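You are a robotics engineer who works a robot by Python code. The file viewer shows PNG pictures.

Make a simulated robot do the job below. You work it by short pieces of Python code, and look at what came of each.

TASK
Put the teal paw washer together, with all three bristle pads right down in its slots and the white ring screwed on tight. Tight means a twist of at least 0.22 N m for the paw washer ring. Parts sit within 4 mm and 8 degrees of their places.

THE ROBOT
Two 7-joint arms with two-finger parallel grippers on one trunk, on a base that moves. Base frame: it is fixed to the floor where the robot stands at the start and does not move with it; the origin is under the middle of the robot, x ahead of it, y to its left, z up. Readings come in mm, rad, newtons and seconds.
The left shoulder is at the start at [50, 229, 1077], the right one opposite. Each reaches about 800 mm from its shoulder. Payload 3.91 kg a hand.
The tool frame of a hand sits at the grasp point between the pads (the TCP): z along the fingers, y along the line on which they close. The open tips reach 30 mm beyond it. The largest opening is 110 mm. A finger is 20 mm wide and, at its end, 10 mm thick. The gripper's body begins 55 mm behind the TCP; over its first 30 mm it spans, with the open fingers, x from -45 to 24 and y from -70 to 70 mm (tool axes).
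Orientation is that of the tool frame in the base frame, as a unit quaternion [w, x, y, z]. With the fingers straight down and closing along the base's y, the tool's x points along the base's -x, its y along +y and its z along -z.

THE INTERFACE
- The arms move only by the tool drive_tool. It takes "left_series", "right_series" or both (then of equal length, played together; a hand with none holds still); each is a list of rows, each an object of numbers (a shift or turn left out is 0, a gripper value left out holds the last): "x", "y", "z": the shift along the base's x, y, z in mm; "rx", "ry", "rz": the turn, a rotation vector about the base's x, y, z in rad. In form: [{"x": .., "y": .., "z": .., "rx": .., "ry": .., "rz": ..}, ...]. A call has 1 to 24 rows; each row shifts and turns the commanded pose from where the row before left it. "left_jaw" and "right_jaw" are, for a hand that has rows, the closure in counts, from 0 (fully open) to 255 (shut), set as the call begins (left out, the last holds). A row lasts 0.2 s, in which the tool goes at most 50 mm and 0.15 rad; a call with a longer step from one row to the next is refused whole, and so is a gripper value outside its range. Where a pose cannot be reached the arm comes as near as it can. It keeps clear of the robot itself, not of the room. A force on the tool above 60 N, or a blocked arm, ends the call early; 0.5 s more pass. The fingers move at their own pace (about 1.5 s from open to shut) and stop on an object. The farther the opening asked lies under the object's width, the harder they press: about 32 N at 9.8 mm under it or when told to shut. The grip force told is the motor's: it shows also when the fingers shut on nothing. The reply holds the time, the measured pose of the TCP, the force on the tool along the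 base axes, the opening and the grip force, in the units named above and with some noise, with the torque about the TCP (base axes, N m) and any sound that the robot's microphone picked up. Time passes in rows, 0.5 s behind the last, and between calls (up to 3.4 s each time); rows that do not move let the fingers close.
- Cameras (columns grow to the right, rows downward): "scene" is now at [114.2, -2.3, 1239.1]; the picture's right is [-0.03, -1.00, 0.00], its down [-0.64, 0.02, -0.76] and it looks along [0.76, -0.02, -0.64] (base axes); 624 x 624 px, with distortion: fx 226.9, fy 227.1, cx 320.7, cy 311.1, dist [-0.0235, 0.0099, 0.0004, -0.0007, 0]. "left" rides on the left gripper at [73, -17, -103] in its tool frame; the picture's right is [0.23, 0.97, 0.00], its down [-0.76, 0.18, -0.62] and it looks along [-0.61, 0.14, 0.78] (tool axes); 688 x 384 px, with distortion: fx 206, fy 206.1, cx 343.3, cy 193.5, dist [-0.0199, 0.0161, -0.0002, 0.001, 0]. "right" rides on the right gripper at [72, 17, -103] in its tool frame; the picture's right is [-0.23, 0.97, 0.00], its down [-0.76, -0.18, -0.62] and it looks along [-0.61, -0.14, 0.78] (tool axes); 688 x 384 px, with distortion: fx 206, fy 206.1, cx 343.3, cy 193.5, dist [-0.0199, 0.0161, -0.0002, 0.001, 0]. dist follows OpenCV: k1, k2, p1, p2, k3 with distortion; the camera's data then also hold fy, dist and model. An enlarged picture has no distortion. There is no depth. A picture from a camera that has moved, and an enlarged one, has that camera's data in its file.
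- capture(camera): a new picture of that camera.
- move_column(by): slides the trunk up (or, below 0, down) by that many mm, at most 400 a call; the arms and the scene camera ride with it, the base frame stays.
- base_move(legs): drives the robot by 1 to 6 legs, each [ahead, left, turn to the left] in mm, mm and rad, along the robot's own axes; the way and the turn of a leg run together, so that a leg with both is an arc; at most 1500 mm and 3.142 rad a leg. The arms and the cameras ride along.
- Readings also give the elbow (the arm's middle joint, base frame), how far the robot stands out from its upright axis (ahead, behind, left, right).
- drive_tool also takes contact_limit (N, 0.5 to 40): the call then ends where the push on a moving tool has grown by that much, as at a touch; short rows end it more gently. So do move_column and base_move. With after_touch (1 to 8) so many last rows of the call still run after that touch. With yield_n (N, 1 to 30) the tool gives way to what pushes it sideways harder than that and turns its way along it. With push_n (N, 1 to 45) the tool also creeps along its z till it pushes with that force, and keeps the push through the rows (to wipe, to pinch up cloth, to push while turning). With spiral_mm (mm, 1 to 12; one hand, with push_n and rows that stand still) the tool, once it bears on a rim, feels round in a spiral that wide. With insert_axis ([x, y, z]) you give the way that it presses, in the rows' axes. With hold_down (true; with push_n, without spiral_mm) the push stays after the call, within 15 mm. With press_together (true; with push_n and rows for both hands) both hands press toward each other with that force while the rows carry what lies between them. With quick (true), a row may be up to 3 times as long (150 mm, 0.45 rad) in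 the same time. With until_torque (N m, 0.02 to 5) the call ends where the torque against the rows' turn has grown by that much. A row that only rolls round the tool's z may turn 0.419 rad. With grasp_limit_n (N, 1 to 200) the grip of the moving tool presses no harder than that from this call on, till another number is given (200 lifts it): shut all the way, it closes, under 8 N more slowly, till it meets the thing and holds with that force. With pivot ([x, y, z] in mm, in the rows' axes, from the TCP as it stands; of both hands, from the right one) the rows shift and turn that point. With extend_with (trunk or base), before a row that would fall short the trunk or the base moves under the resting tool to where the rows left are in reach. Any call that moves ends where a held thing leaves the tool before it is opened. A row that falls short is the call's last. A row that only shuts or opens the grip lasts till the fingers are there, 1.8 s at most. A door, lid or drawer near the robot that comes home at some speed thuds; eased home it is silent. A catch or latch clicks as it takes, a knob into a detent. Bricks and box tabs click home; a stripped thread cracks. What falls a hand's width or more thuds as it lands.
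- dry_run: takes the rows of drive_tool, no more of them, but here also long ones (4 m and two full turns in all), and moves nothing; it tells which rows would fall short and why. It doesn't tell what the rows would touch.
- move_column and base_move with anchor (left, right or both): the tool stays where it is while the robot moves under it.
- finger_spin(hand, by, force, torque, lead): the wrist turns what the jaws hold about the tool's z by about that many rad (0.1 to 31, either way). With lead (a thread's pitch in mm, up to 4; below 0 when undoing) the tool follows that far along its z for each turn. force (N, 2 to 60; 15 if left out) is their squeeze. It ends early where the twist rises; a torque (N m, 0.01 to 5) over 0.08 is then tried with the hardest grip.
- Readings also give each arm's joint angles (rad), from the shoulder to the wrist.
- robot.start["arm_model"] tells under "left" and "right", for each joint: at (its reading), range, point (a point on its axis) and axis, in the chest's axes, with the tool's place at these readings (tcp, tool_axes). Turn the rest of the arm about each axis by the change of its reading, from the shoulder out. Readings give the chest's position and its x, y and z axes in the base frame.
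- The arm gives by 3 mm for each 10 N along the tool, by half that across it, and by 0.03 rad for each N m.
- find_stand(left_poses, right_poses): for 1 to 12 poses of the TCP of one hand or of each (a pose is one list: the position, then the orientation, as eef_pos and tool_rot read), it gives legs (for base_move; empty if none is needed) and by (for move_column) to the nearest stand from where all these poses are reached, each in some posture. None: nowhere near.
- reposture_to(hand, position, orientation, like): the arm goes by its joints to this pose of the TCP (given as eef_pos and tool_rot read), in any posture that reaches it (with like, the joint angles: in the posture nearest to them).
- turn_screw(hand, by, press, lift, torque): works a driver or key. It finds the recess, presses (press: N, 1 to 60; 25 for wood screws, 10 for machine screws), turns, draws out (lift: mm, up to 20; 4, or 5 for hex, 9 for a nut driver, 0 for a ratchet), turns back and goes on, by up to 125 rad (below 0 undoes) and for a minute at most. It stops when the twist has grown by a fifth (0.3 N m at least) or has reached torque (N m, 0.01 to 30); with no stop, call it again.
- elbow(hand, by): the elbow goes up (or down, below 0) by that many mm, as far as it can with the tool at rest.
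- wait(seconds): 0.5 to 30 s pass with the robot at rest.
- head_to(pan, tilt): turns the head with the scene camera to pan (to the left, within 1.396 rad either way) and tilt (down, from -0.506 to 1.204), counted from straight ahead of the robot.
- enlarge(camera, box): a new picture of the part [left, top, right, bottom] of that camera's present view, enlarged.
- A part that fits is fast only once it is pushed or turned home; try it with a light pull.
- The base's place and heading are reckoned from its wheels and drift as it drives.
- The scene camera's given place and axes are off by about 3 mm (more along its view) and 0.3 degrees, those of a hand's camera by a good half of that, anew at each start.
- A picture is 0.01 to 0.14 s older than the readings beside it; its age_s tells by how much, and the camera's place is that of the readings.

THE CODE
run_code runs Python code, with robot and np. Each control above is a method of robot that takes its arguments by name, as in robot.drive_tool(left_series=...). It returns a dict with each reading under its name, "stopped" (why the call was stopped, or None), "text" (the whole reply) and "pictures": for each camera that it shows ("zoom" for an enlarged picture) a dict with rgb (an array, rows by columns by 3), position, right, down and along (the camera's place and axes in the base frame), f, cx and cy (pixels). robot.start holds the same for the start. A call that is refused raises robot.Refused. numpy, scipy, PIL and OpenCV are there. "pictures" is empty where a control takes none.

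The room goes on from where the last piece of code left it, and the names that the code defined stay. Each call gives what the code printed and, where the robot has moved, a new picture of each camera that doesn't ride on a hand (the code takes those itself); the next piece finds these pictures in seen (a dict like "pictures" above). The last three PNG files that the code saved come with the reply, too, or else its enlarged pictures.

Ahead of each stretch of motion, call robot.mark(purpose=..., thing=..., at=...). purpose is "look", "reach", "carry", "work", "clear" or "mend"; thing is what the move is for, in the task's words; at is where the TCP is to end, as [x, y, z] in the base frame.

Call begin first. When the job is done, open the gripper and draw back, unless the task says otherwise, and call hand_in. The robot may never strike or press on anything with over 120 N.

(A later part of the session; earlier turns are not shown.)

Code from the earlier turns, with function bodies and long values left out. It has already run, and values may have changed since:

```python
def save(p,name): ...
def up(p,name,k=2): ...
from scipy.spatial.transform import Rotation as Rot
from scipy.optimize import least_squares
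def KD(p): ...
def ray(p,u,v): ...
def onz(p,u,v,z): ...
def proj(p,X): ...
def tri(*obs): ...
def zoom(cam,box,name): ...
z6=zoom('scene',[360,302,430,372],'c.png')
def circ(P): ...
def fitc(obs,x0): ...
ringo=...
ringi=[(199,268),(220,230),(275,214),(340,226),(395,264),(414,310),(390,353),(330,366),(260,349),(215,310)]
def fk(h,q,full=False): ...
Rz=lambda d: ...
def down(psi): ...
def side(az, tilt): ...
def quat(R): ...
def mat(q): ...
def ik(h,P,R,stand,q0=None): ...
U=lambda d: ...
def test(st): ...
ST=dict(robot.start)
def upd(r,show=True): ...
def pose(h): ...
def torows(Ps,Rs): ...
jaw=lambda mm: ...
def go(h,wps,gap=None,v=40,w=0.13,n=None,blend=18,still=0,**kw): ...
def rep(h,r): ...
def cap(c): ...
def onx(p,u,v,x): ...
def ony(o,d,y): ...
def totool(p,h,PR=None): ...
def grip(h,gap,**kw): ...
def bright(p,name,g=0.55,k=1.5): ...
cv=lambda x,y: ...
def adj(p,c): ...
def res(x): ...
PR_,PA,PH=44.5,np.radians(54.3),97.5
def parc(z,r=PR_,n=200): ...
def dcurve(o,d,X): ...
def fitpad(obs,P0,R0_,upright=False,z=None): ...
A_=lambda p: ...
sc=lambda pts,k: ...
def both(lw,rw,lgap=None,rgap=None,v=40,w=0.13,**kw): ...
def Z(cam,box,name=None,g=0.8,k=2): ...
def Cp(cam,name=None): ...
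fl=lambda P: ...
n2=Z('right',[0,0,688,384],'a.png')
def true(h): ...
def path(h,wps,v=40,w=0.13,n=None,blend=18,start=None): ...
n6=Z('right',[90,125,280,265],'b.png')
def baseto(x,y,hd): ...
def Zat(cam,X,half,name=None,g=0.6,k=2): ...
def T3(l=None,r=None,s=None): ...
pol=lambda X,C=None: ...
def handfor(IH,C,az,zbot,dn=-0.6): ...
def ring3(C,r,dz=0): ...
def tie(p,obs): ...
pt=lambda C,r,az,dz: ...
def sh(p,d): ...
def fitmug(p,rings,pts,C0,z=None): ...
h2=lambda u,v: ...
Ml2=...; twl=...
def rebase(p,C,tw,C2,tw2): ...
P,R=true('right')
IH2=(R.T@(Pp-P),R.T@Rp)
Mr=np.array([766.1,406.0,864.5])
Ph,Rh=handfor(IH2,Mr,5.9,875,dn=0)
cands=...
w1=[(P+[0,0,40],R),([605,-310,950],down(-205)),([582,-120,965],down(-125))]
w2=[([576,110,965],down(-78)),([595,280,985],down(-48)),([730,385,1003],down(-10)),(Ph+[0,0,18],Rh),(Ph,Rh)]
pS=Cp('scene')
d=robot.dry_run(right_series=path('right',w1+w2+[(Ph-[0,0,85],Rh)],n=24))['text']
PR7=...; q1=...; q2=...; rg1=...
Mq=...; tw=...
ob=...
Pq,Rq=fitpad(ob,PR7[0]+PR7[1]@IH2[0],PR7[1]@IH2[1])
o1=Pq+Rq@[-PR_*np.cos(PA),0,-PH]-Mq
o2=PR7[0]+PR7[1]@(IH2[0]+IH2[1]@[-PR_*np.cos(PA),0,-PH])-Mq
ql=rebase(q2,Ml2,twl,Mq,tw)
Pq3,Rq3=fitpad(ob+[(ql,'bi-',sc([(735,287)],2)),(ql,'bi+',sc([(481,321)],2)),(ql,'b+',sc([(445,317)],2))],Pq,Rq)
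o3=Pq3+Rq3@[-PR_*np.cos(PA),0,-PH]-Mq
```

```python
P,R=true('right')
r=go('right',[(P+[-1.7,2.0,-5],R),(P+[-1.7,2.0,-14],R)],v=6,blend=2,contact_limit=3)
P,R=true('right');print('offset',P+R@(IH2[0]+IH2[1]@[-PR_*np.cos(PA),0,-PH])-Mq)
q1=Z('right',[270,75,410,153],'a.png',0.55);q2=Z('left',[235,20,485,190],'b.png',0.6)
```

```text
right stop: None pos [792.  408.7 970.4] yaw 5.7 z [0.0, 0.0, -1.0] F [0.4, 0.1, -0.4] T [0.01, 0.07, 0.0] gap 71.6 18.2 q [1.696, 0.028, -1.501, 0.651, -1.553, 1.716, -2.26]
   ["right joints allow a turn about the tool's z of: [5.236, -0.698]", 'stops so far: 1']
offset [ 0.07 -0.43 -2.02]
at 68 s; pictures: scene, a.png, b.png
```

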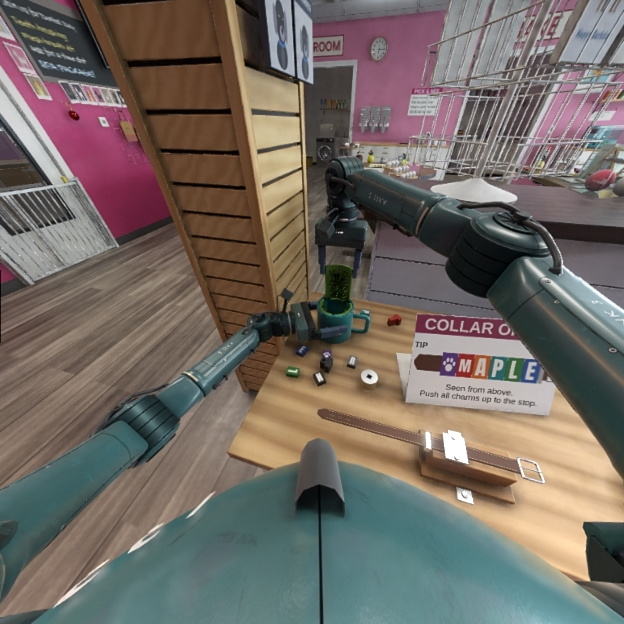

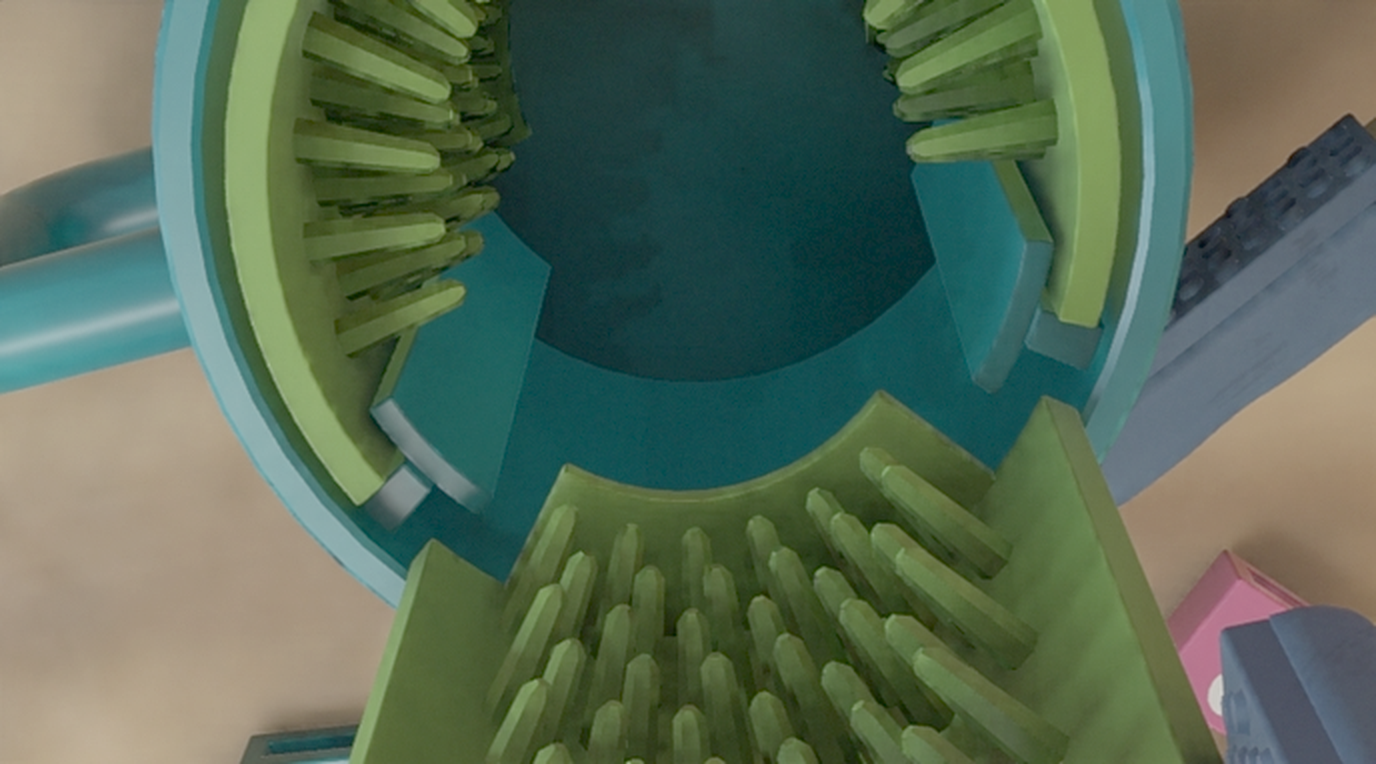

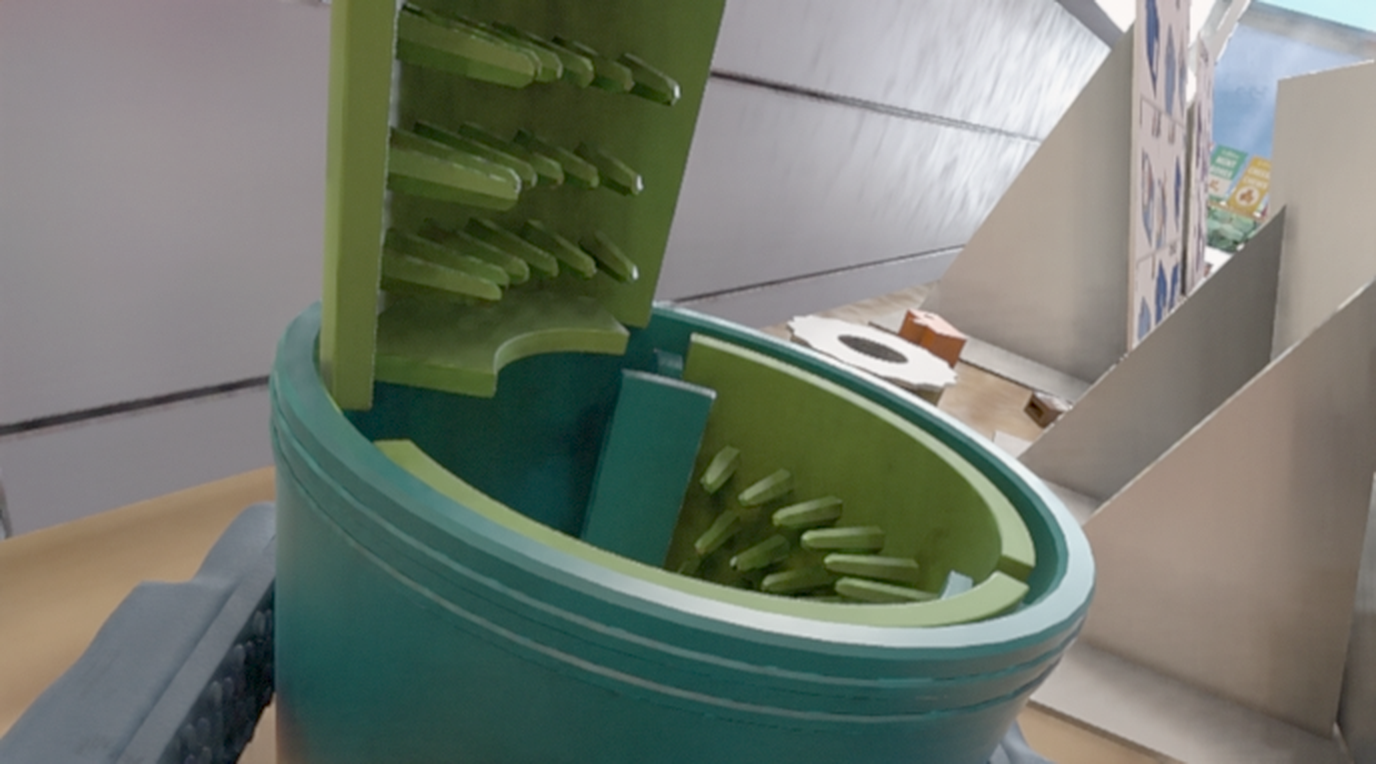

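```python
rows=[dict(x=0.2,y=0.1,z=-1.5),dict(x=0.2,y=0.1,z=-3)]+[dict(z=-4.85)]*14
r=upd(robot.drive_tool(right_series=rows,contact_limit=5),False);rep('right',r)
P,R=true('right');print('offset',P+R@(IH2[0]+IH2[1]@[-PR_*np.cos(PA),0,-PH])-Mq)
if not r['stopped']:
    robot.mark(purpose='clear',thing='third bristle pad',at=fl(P))
    r=grip('right',86)
q3=Z('right',[200,30,480,210],'a.png',0.55);q2=Z('left',[235,20,485,190],'b.png',0.6);s5=Z('scene',[265,240,385,360],'c.png',0.7,1.5)
```

```text
right stop: None pos [791.5 411.7 898.6] yaw 5.8 z [0.0, -0.002, -1.0] F [-0.8, -2.0, 1.8] T [-0.02, 0.09, 0.07] gap 71.6 18.1 q [1.58, 0.054, -1.539, 0.714, -1.59, 1.6, -2.231]
   ["right joints allow a turn about the tool's z of: [5.236, -0.698]", 'stops so far: 1']
offset [ -0.36   0.68 -74.13]
right stop: None pos [791.6 411.8 898.5] yaw 5.8 z [0.0, -0.002, -1.0] F [0.2, -0.1, -0.7] T [-0.01, -0.02, -0.03] gap 85.6 0.1 q [1.58, 0.054, -1.538, 0.714, -1.59, 1.6, -2.229]
   ['left_mean force: [0.76, 1.36, -0.18]', 'right_mean force: [-0.7, -0.52, 0.18]', "right joints allow a turn about the tool's z of: [5.236, -0.698]", 'stops so far: 1']
at 73 s; pictures: scene, a.png, b.png, c.png
```

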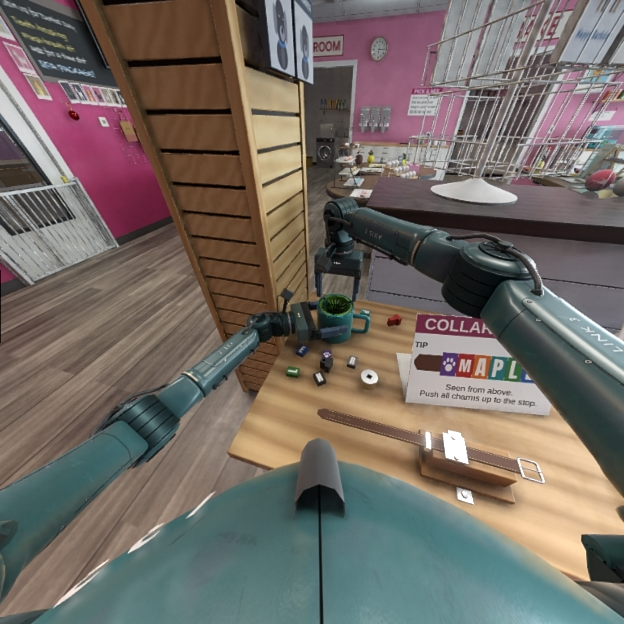

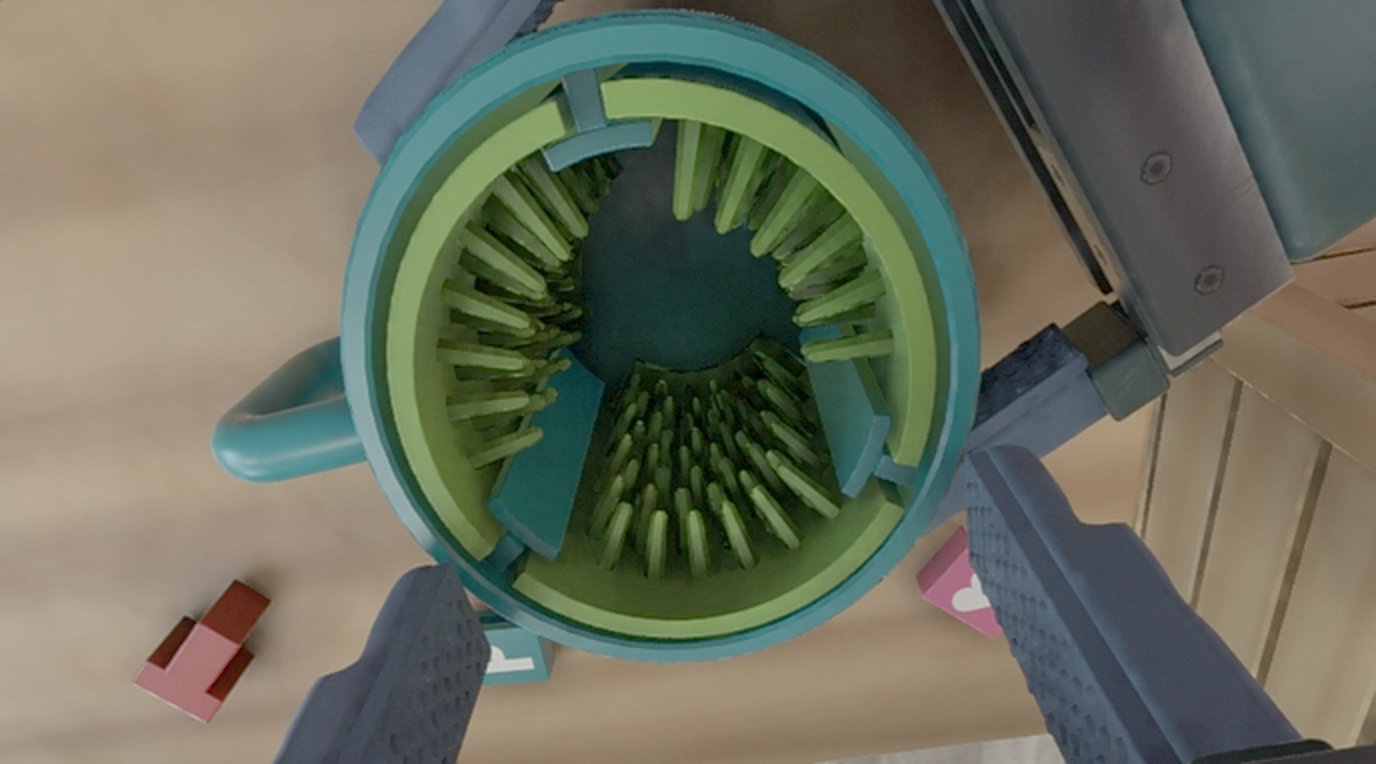

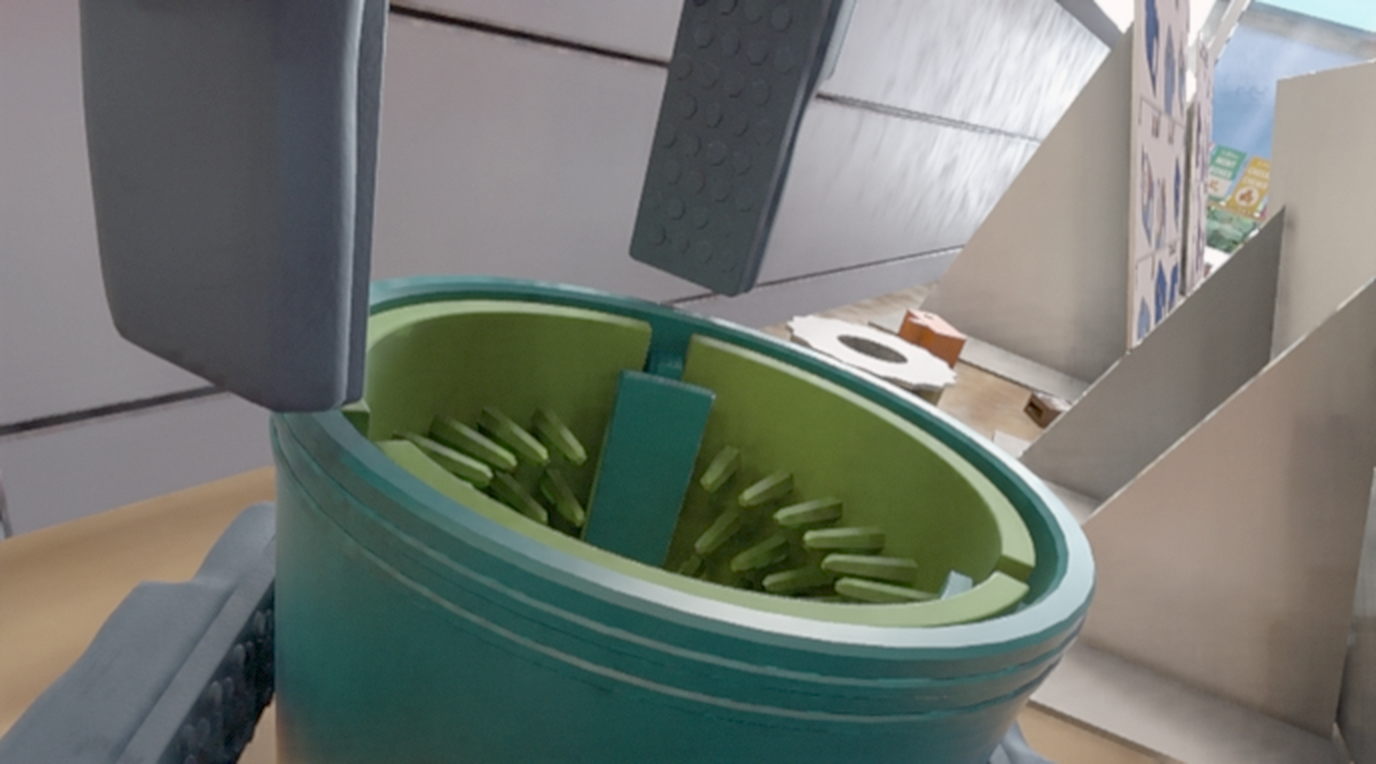

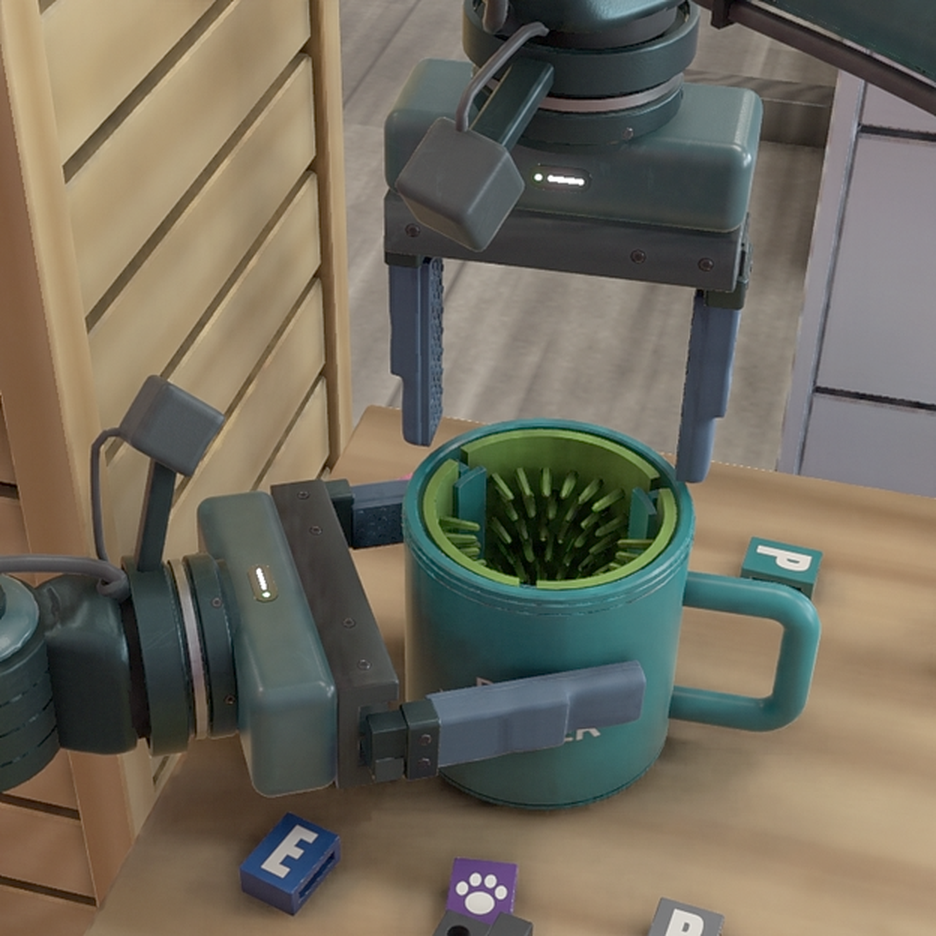

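```python
Mq2,_=fitmug(q3,[(49.8,-.3,sc([(660,10),(550,29),(440,100),(368,207),(341,330),(358,440),(415,545),(510,622),(680,662),(790,641),(880,580),(950,492),(981,350),(958,215),(890,113),(790,39)],2))],
 [(35.6,198,-7.3,h2(553,172)),(35.6,174,-7.3,h2(653,146)),(38.5,174,-7.3,h2(651,122)),(35.6,78,-7.3,h2(875,415)),(38.5,78,-7.3,h2(892,417)),(38.5,54,-7.3,h2(853,498))],Mr)
print('ring',circ([onz(rg1,u/2,v/2,780) for u,v in [(733,221),(790,233),(828,255),(825,496),(770,531),(720,548),(675,553)]]))
RC=np.array([551,-221,780.]);psr=-45
P,R=true('right');Gr=RC+43.3*U(psr-90)
wps=[(P+[0,0,35],R),([700,345,950],down(-2)),([595,262,940],down(-12)),([570,60,915],down(-26)),(Gr+[0,0,75],down(psr))]
d=robot.dry_run(right_series=path('right',wps+[(Gr+[0,0,19],down(psr))],n=24))['text'];print(d,len(path('right',wps,v=45)))
for sgn in (1,-1):
    q=ST['right_joint angles']
    for ps in range(45,-316,-40):
        q,e,el=ik('right',Mr+43.3*U(ps+90*sgn)+[0,0,24],down(ps),(202,255,20,1076),q);print(sgn,ps,q,e)
```

```text
mug [766.15 404.76 865.08] turn -0.39 err 0.56
ring (array([ 549.9, -223.6]), np.float64(55.3), np.float64(0.2))
every row is in reach 20
1 45 [ 1.56  0.08 -1.55  0.98 -1.59  1.59 -2.68] 0.0
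1 5 [ 1.57 -0.04 -1.54  0.71 -1.6   1.58 -2.13] 0.0
1 -35 [ 1.57 -0.11 -1.54  0.47 -1.6   1.58 -1.6 ] 0.0
1 -75 [ 1.57 -0.05 -1.54  0.5  -1.6   1.58 -0.93] 0.0
1 -115 [ 1.56  0.12 -1.53  0.76 -1.6   1.59 -0.14] 0.0
1 -155 [ 1.55  0.25 -1.53  1.02 -1.61  1.6   0.68] 0.0
1 -195 [ 1.55  0.31 -1.52  1.2  -1.61  1.6   1.49] 0.0
1 -235 [ 1.54  0.29 -1.51  1.25 -1.61  1.61  2.27] 0.0
1 -275 [ 1.54  0.2  -1.5   1.17 -1.62  1.61  2.98] 0.0
1 -315 [ 1.55 -0.38 -0.26  0.03 -2.86  1.72  3.  ] 43.4
-1 45 [ 1.56  0.19 -1.54  0.89 -1.59  1.59 -2.88] 0.0
-1 5 [ 1.56  0.29 -1.54  1.12 -1.59  1.59 -2.05] 0.0
-1 -35 [ 1.55  0.31 -1.54  1.24 -1.6   1.59 -1.25] 0.0
-1 -75 [ 1.55  0.25 -1.53  1.23 -1.6   1.6  -0.5 ] 0.0
-1 -115 [ 1.55  0.14 -1.53  1.09 -1.61  1.6   0.16] 0.0
-1 -155 [ 1.55  0.02 -1.52  0.85 -1.61  1.6   0.74] 0.0
-1 -195 [ 1.56 -0.08 -1.52  0.58 -1.62  1.59  1.27] 0.0
-1 -235 [ 1.56 -0.1  -1.52  0.44 -1.63  1.59  1.85] 0.0
-1 -275 [ 1.56  0.03 -1.51  0.62 -1.63  1.59  2.6 ] 0.0
-1 -315 [ 1.57 -0.23 -1.57  0.03 -1.57  1.68  2.97] 31.4
at 73 s; pictures: scene
```

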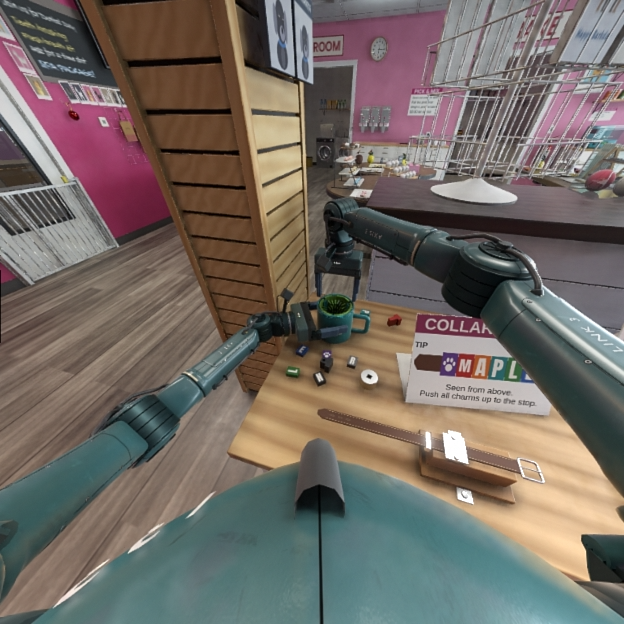

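```python
RC=np.array([550,-223.5,780.]);Gr=RC+43.3*U(psr-90);wps[-1]=(Gr+[0,0,62],down(psr))
robot.mark(purpose='reach',thing='white ring',at=fl(Gr+[0,0,19]))
r=go('right',wps,gap=42,v=45)
rg2=Z('right',[250,30,550,215],'a.png',1.0);print(true('right')[0])
```

```text
right stop: None pos [ 522.3 -252.   844. ] yaw -45.3 z [0.003, 0.001, -1.0] F [-1.0, -0.4, 0.5] T [0.0, -0.03, 0.02] gap 43.1 0.1 q [1.536, 2.32, -1.71, 1.983, -1.614, 1.407, -2.334]
   ["right joints allow a turn about the tool's z of: [5.236, -0.524]", 'stops so far: 1']
[ 520.73 -252.    843.4 ]
at 78 s; pictures: scene, a.png
```

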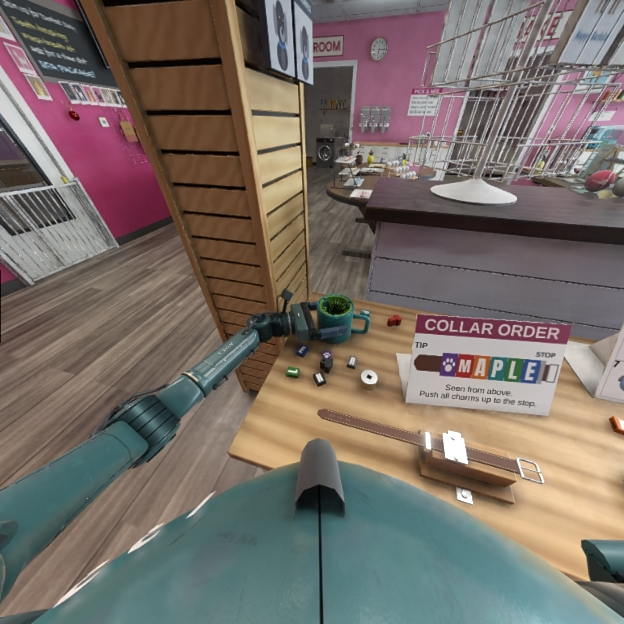

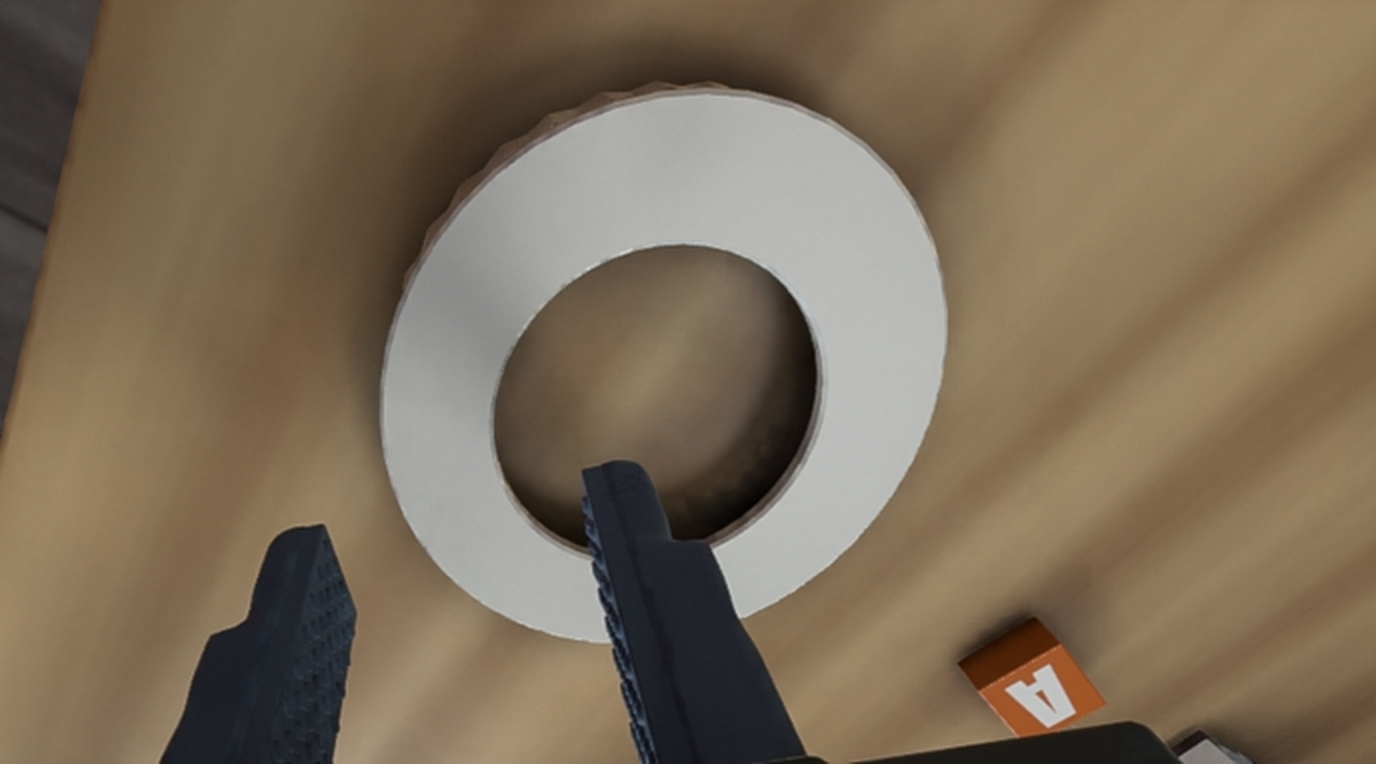

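```python
ro=sc([(700,93),(600,113),(510,163),(440,236),(397,325),(383,420),(400,510),(450,580),(520,624),(600,642),(760,609),(840,553),(910,460),(944,340),(930,240),(880,162),(800,109)],2)
rin=sc([(680,243),(600,261),(535,313),(497,380),(492,450),(520,517),(570,551),(730,539),(790,482),(823,410),(820,330),(770,268)],2)
print('before',fitc([(A_(z6),ringo),(n2,sc([(530,268),(545,232),(590,218),(632,238),(651,280),(636,318),(595,332),(550,314)],2))],[552,-221,780,55]))
print(fitc([(A_(z6),ringi),(n6,sc([(1179,70),(1200,125),(1250,163),(1300,170),(1350,145),(1370,95),(1350,38)],2))],[552,-221,780,33]))
for z in (778,780,782): print(z,circ([onz(rg2,*q,z) for q in ro]),circ([onz(rg2,*q,z) for q in rin]))
print(fitc([(rg2,ro),(rg1,sc([(733,221),(790,233),(828,255),(825,496),(770,531),(720,548),(675,553)],2))],[552,-221,780,55]))
```

```text
before (array([ 551.1, -222.6,  778.1,   56. ]), np.float64(2.8))
(array([ 552. , -223.5,  777.3,   33.3]), np.float64(0.9))
778 (array([ 550. , -223.9]), np.float64(55.8), np.float64(0.5)) (array([ 550. , -223.8]), np.float64(33.7), np.float64(0.4))
780 (array([ 549.1, -223.5]), np.float64(55.1), np.float64(0.5)) (array([ 549.2, -223.3]), np.float64(33.3), np.float64(0.4))
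782 (array([ 548.3, -223.1]), np.float64(54.4), np.float64(0.5)) (array([ 548.4, -222.9]), np.float64(32.9), np.float64(0.4))
(array([ 549.5, -223.8,  779.2,   55.5]), np.float64(0.6))
at 78 s; pictures: none, as the robot has not moved
```

```python
RC=np.array([549.5,-223.7,779.]);Gr=RC+43.7*U(psr-90)
r=go('right',[(Gr+[0,0,18.5],down(psr))],v=12,contact_limit=3)
P,R=true('right');print(R.T@(RC-P))
if not r['stopped']: r=grip('right',0,grasp_limit_n=30)
rg3=Z('right',[250,30,600,240],'a.png',1.0);PR8=true('right')
```

```text
right stop: None pos [ 518.  -254.2  795.7] yaw -44.9 z [0.002, -0.001, -1.0] F [0.9, 1.3, 0.1] T [-0.02, 0.0, -0.01] gap 43.1 0.1 q [1.548, 2.293, -1.866, 1.946, -1.676, 1.274, -2.342]
   ["right joints allow a turn about the tool's z of: [5.411, -0.524]", 'stops so far: 1']
[-0.46 45.12 17.37]
right stop: None pos [ 518.  -253.9  795.9] yaw -44.9 z [0.004, -0.002, -1.0] F [-0.3, -0.2, 0.1] T [0.01, -0.01, -0.03] gap 23.4 31.4 q [1.548, 2.293, -1.866, 1.948, -1.676, 1.274, -2.34]
   ['left_mean force: [-0.17, 0.43, 0.38]', 'right_mean force: [0.08, 0.12, 0.25]', "right joints allow a turn about the tool's z of: [5.411, -0.524]", 'stops so far: 1']
at 81 s; pictures: scene, a.png
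```

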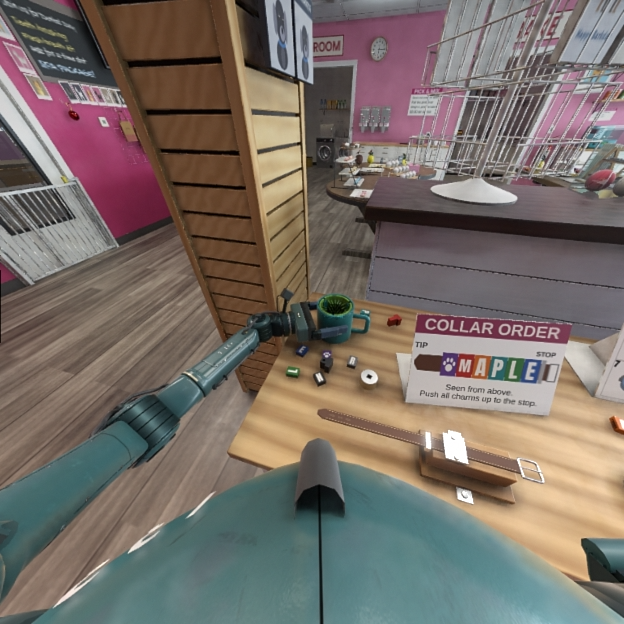

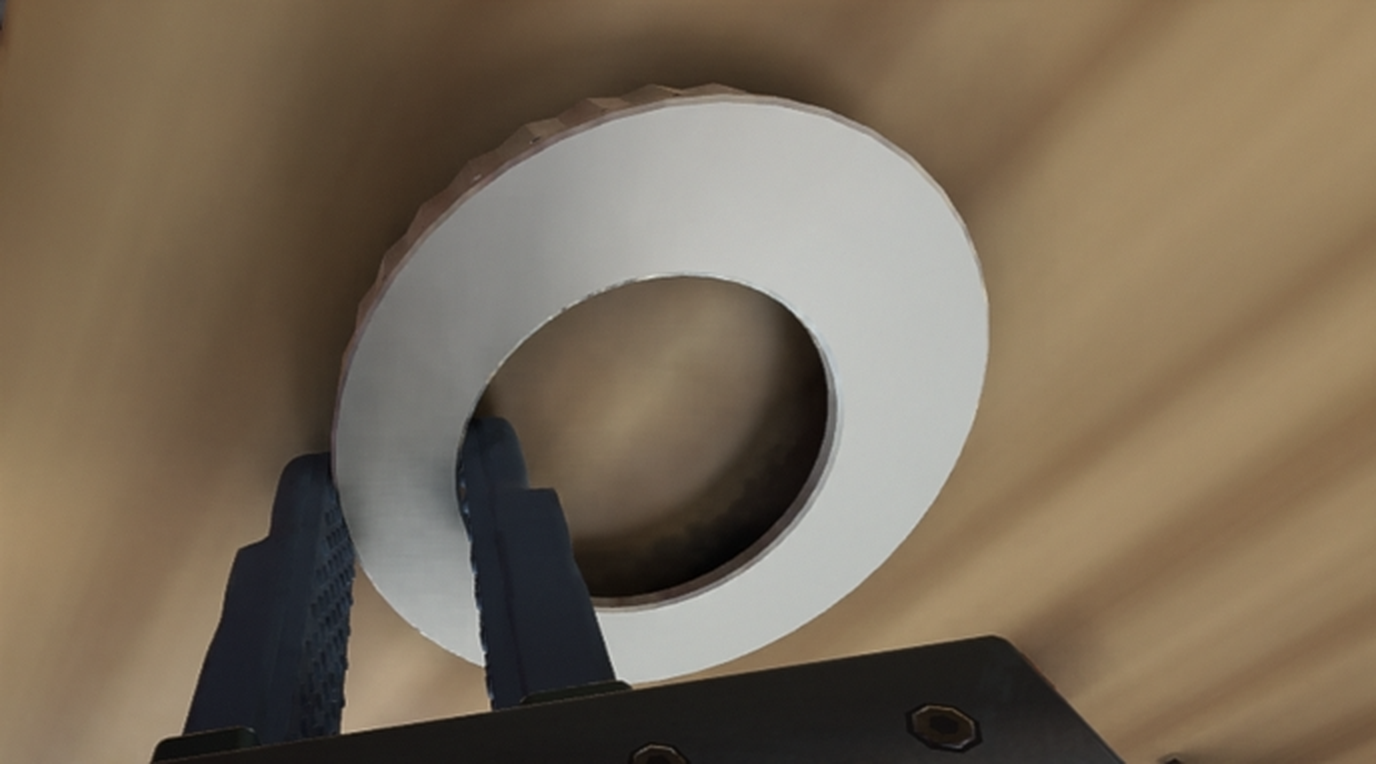

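```python
ro3=sc([(730,101),(620,115),(510,164),(420,243),(360,340),(337,440),(345,510),(375,585),(420,632),(470,661),(700,669),(800,626),(900,545),(970,430),(986,310),(955,215),(890,147),(810,111)],2)
rin3=sc([(690,273),(610,286),(540,325),(485,385),(459,455),(620,612),(700,594),(780,542),(830,470),(841,400),(820,333),(760,287)],2)
for z in (778,779,780): print(z,circ([onz(rg3,*q,z) for q in ro3]),circ([onz(rg3,*q,z) for q in rin3]))
P,R=PR8;c=np.r_[circ([onz(rg3,*q,779) for q in ro3])[0],779];RIH=R.T@(c-P);print(RIH)
Mr=np.array([766.5,405.4,864.7]);Rh=Rz(42+45)@R;Ph=Mr+[0,0,31]-Rh@RIH;print(Ph)
wps=[(P+[0,0,45],R),([555,-110,900],Rz(15)@R),([560,80,925],Rz(32)@R),([585,270,935],Rz(50)@R),([720,345,935],Rz(72)@R),(Ph+[0,0,16],Rh),(Ph,Rh)]
d=robot.dry_run(right_series=path('right',wps+[(Ph-[0,0,30],Rh)],n=24))['text'];print(d,len(path('right',wps,v=42)))
if 'every row' in d:
    robot.mark(purpose='carry',thing='white ring',at=fl(Ph-[0,0,22]))
    r=go('right',wps,v=42)
    rg4=Z('right',[250,30,600,240],'a.png',0.7);PR9=true('right');l6=Z('left',[205,0,505,190],'b.png',0.7);s6=Z('scene',[295,270,385,360],'c.png',0.7,1.5)
    print(PR9[0]+PR9[1]@RIH-Mr)
```

```text
778 (array([ 549.1, -223.6]), np.float64(56.0), np.float64(0.6)) (array([ 549.1, -223.7]), np.float64(33.9), np.float64(0.2))
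779 (array([ 548.5, -223.3]), np.float64(55.5), np.float64(0.6)) (array([ 548.5, -223.5]), np.float64(33.7), np.float64(0.2))
780 (array([ 547.9, -223. ]), np.float64(55.1), np.float64(0.6)) (array([ 547.9, -223.2]), np.float64(33.4), np.float64(0.2))
[ 0.29 44.42 17.49]
[796.6  372.73 913.19]
every row is in reach 23
right stop: None pos [796.3 372.2 915. ] yaw 42.3 z [0.003, -0.001, -1.0] F [0.1, 0.3, -0.1] T [-0.03, 0.02, 0.03] gap 23.3 32.1 q [1.587, 0.199, -1.487, 0.892, -1.616, 1.648, -2.834]
   ["right joints allow a turn about the tool's z of: [5.76, -0.175]", 'stops so far: 1']
[ 1.03 -0.23 31.97]
at 86 s; pictures: scene, a.png, b.png, c.png
```

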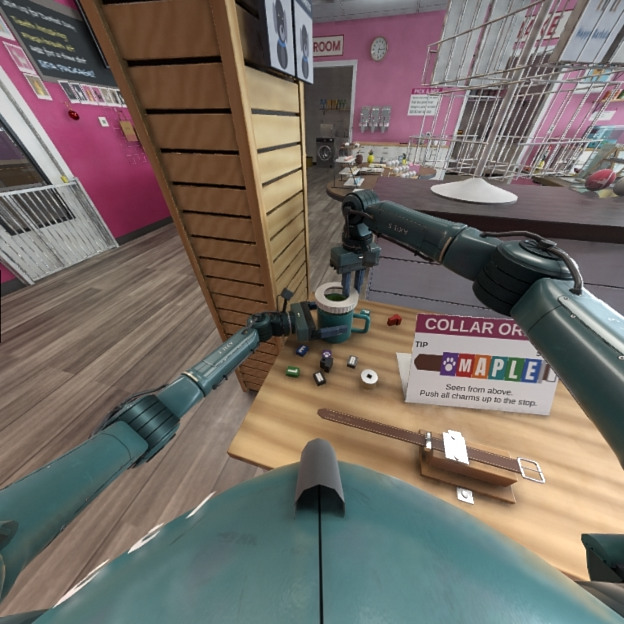

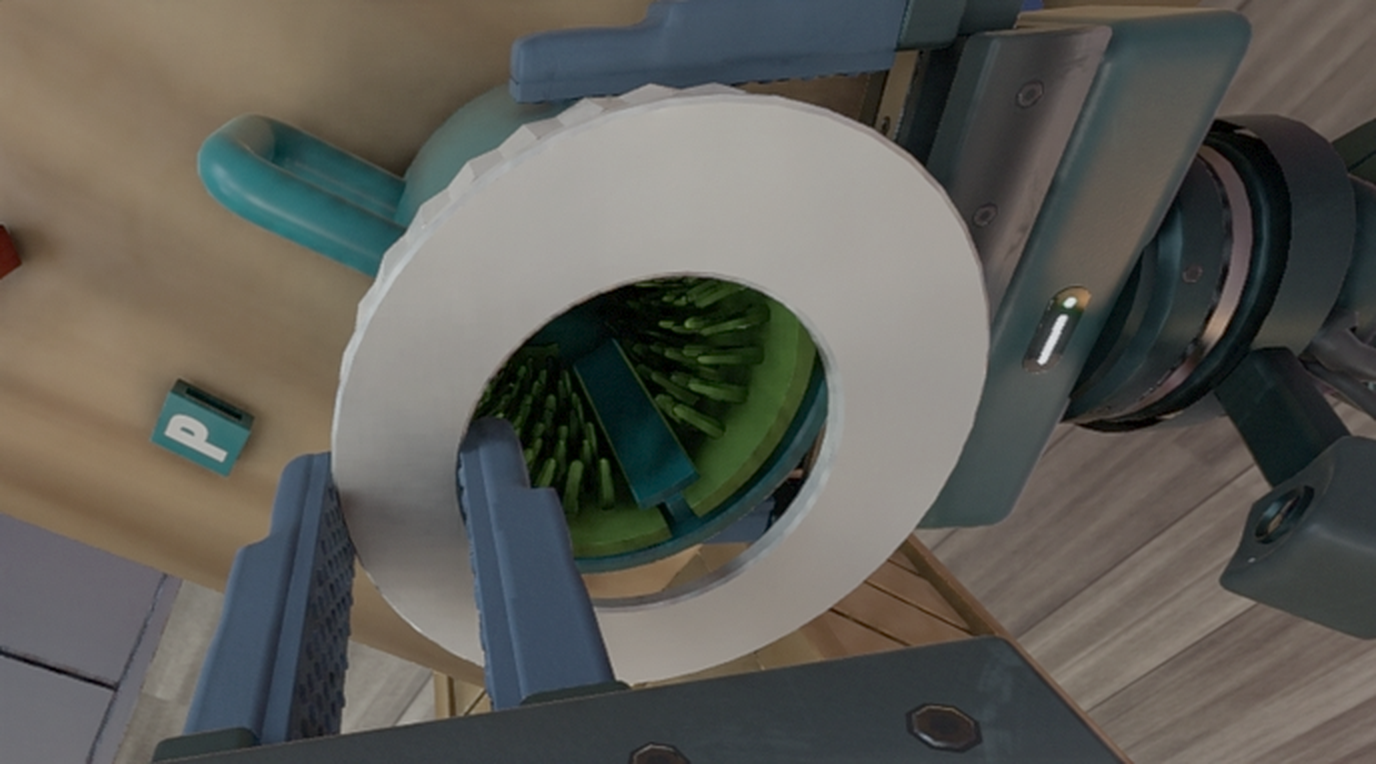

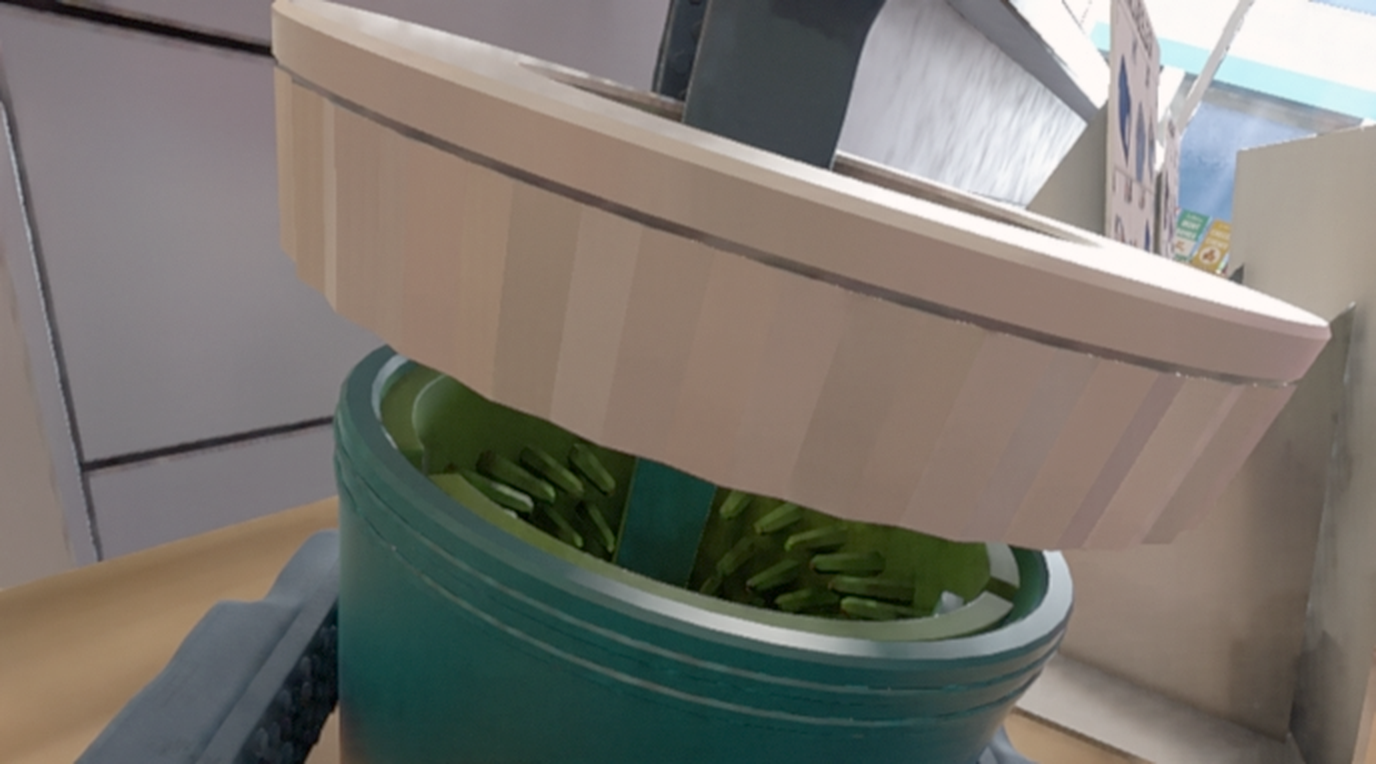

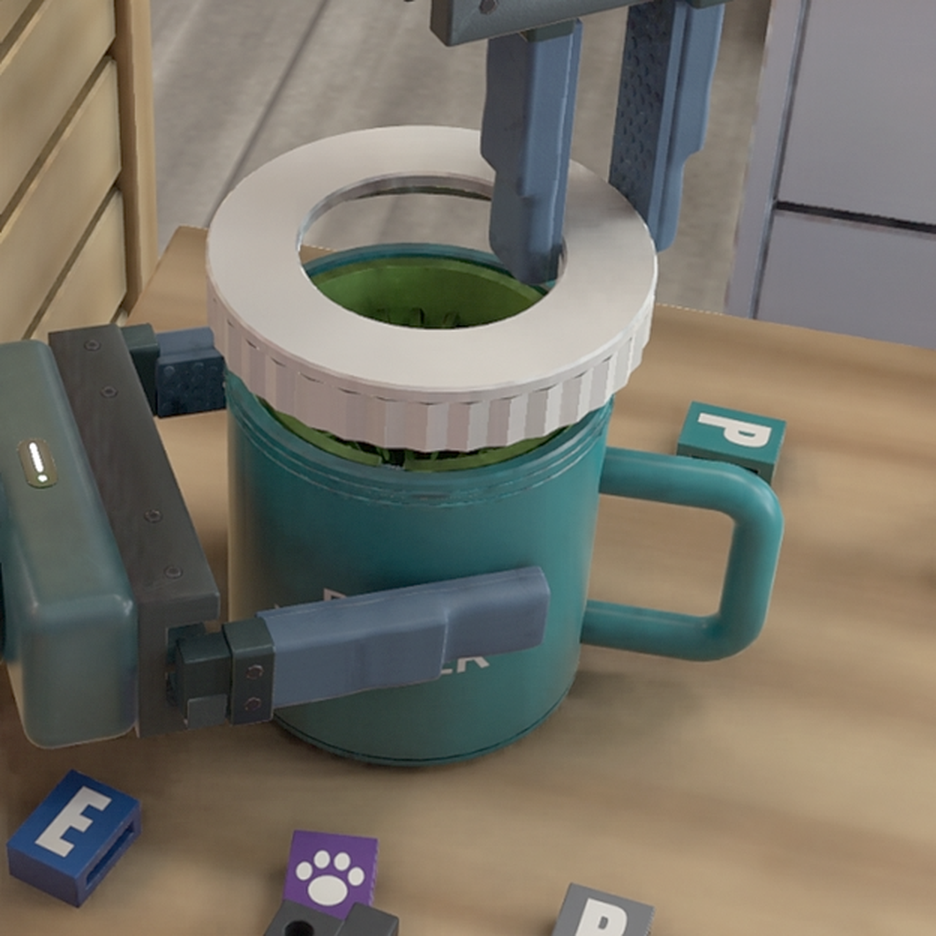

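```python
tl=tie(l6,[(ring3(Mr,45.6,-.5),sc([(380,405),(390,378),(1049,590),(1043,560)],2)),(ring3(Mr,46.3,0),sc([(420,478),(520,540),(640,590),(780,627),(900,643),(990,637)],2)),(ring3(Mr,49.8,-.4),sc([(340,392),(360,362),(1074,590),(1062,556)],2))])
ts=tie(s6,[(ring3(Mr,49.8,-.3),sc([(320,259),(370,246),(420,242),(480,248)],1.5)),(ring3(Mr,46.3,0),sc([(280,424),(340,459),(420,472),(500,460),(560,432)],1.5))])
tr=tie(rg4,[(ring3(Mr,49.8,-.3),sc([(590,573),(650,562),(700,540),(760,500),(805,452)],2)),(pt(Mr,38.5,53.7,-7.3),sc([(643,511)],2)),(pt(Mr,38.5,77.7,-7.3),sc([(701,478)],2))])
def fitring(obs,C0,tilt=False):
    def f(x):
        R=Rot.from_rotvec([x[3]/55,x[4]/55,0]).as_matrix()
        return np.concatenate([dcurve(*ray(p,*q),ring3([0,0,0],r,dz)@R.T+C0+x[:3]) for p,r,dz,qs in obs for q in qs]+[x[3:]*(0.05 if tilt else 20),x[:3]*.05])
    s=least_squares(f,np.zeros(5));print('ring rel',C0+s.x[:3]-Mr,'tilt deg',np.degrees(s.x[3:]/55),'err',np.abs(s.fun).max().round(2));return C0+s.x[:3]
oL=[(tl,55.5,0,sc([(400,64),(600,131),(800,196),(1000,257),(1200,311),(1326,323),(1200,272),(1000,203),(600,77),(400,18)],2))]
oS=[(ts,55.5,0,sc([(208,250),(235,190),(310,143),(420,125),(600,177),(655,260),(630,322),(550,370),(430,386),(310,360),(235,308)],1.5)),(ts,33.7,0,sc([(298,240),(330,197),(420,171),(330,298),(430,329),(520,314)],1.5))]
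oR=[(tr,55.5,0,ro3),(tr,33.7,0,rin3)]
for o in (oL,oS,oR,oL+oS+oR): fitring(o,Mr+[0,0,32])
fitring(oL+oS+oR,Mr+[0,0,32],True)
# sideways offset from the silhouettes alone
def sil(p,a,b):
    o,d1=ray(p,*a);_,d2=ray(p,*b);a1,a2=[np.arctan2(d[1],d[0]) for d in (d1,d2)];return np.degrees((a1+a2)/2).round(2),abs(a1-a2)/2,np.linalg.norm((o-Mr)[:2])
for p,m,g in ((l6,sc([(340,640),(1020,715)],2),sc([(273,30),(1315,358)],2)),(s6,sc([(229,520),(590,560)],1.5),sc([(207,260),(657,270)],1.5))):
    am,hm,D=sil(p,*m);ag,hg,_=sil(p,*g);print('view az',am,'left offset',round(np.radians(ag-am)*D,2),'dist mug',50/np.sin(hm),'ring',56/np.sin(hg))
```

```text
tie [-0.09  1.14  0.08] 0.41
tie [-3.38 -0.26  3.86] 0.56
tie [-0.55 -1.09  2.75] 0.35
ring rel [-1.39 10.8  33.87] tilt deg [-0. -0.] err 0.54
ring rel [ 2.83 -0.9  32.27] tilt deg [0. 0.] err 0.52
ring rel [ 0.55 -1.36 34.76] tilt deg [ 0. -0.] err 0.42
ring rel [ 0.71 -1.12 33.8 ] tilt deg [-0. -0.] err 0.89
ring rel [ 0.66 -1.12 33.88] tilt deg [-0.23 -0.15] err 0.77
view az -65.62 left offset 0.85 dist mug 116.27254868998193 ring 118.75639959839691
view az 13.79 left offset -1.25 dist mug 480.90219139923585 ring 479.8600646530273
at 86 s; pictures: none, as the robot has not moved
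```

```python
rows=[dict(x=-0.5,y=0.5,z=-3),dict(x=-0.5,y=0.55,z=-4.5),dict(z=-4.5)]+[dict(z=-2.2)]*8
r=upd(robot.drive_tool(right_series=rows,contact_limit=4),False);rep('right',r)
P,R=true('right');print(P+R@RIH-Mr,P-PR9[0],r['left_wrist_force'])
rg5=Z('right',[250,30,600,240],'a.png',0.7);l7=Z('left',[205,20,505,210],'b.png',0.7);s7=Z('scene',[295,270,385,360],'c.png',0.7,1.5)
```

```text
right stop: stopped in row 6 (right hand): the force on the tool changed by as much as was asked; the commanded pose now lies on the row's line, as far along as the tool got pos [795.5 375.5 898.5] yaw 42.3 z [0.004, 0.001, -1.0] F [-0.1, -0.2, 0.7] T [0.01, 0.0, 0.02] gap 23.3 31.2 q [1.564, 0.197, -1.496, 0.901, -1.625, 1.623, -2.824]
   ["right joints allow a turn about the tool's z of: [5.76, -0.175]", 'stops so far: 1', "stopped in row 6 (right hand): the force on the tool changed by as much as was asked; the commanded pose now lies on the row's line, as far along as the tool got"]
[-2.03  1.67 18.22] [ -3.08   1.89 -13.73] [0.5, -0.5, -0.8]
at 88 s; pictures: scene, a.png, b.png, c.png
```

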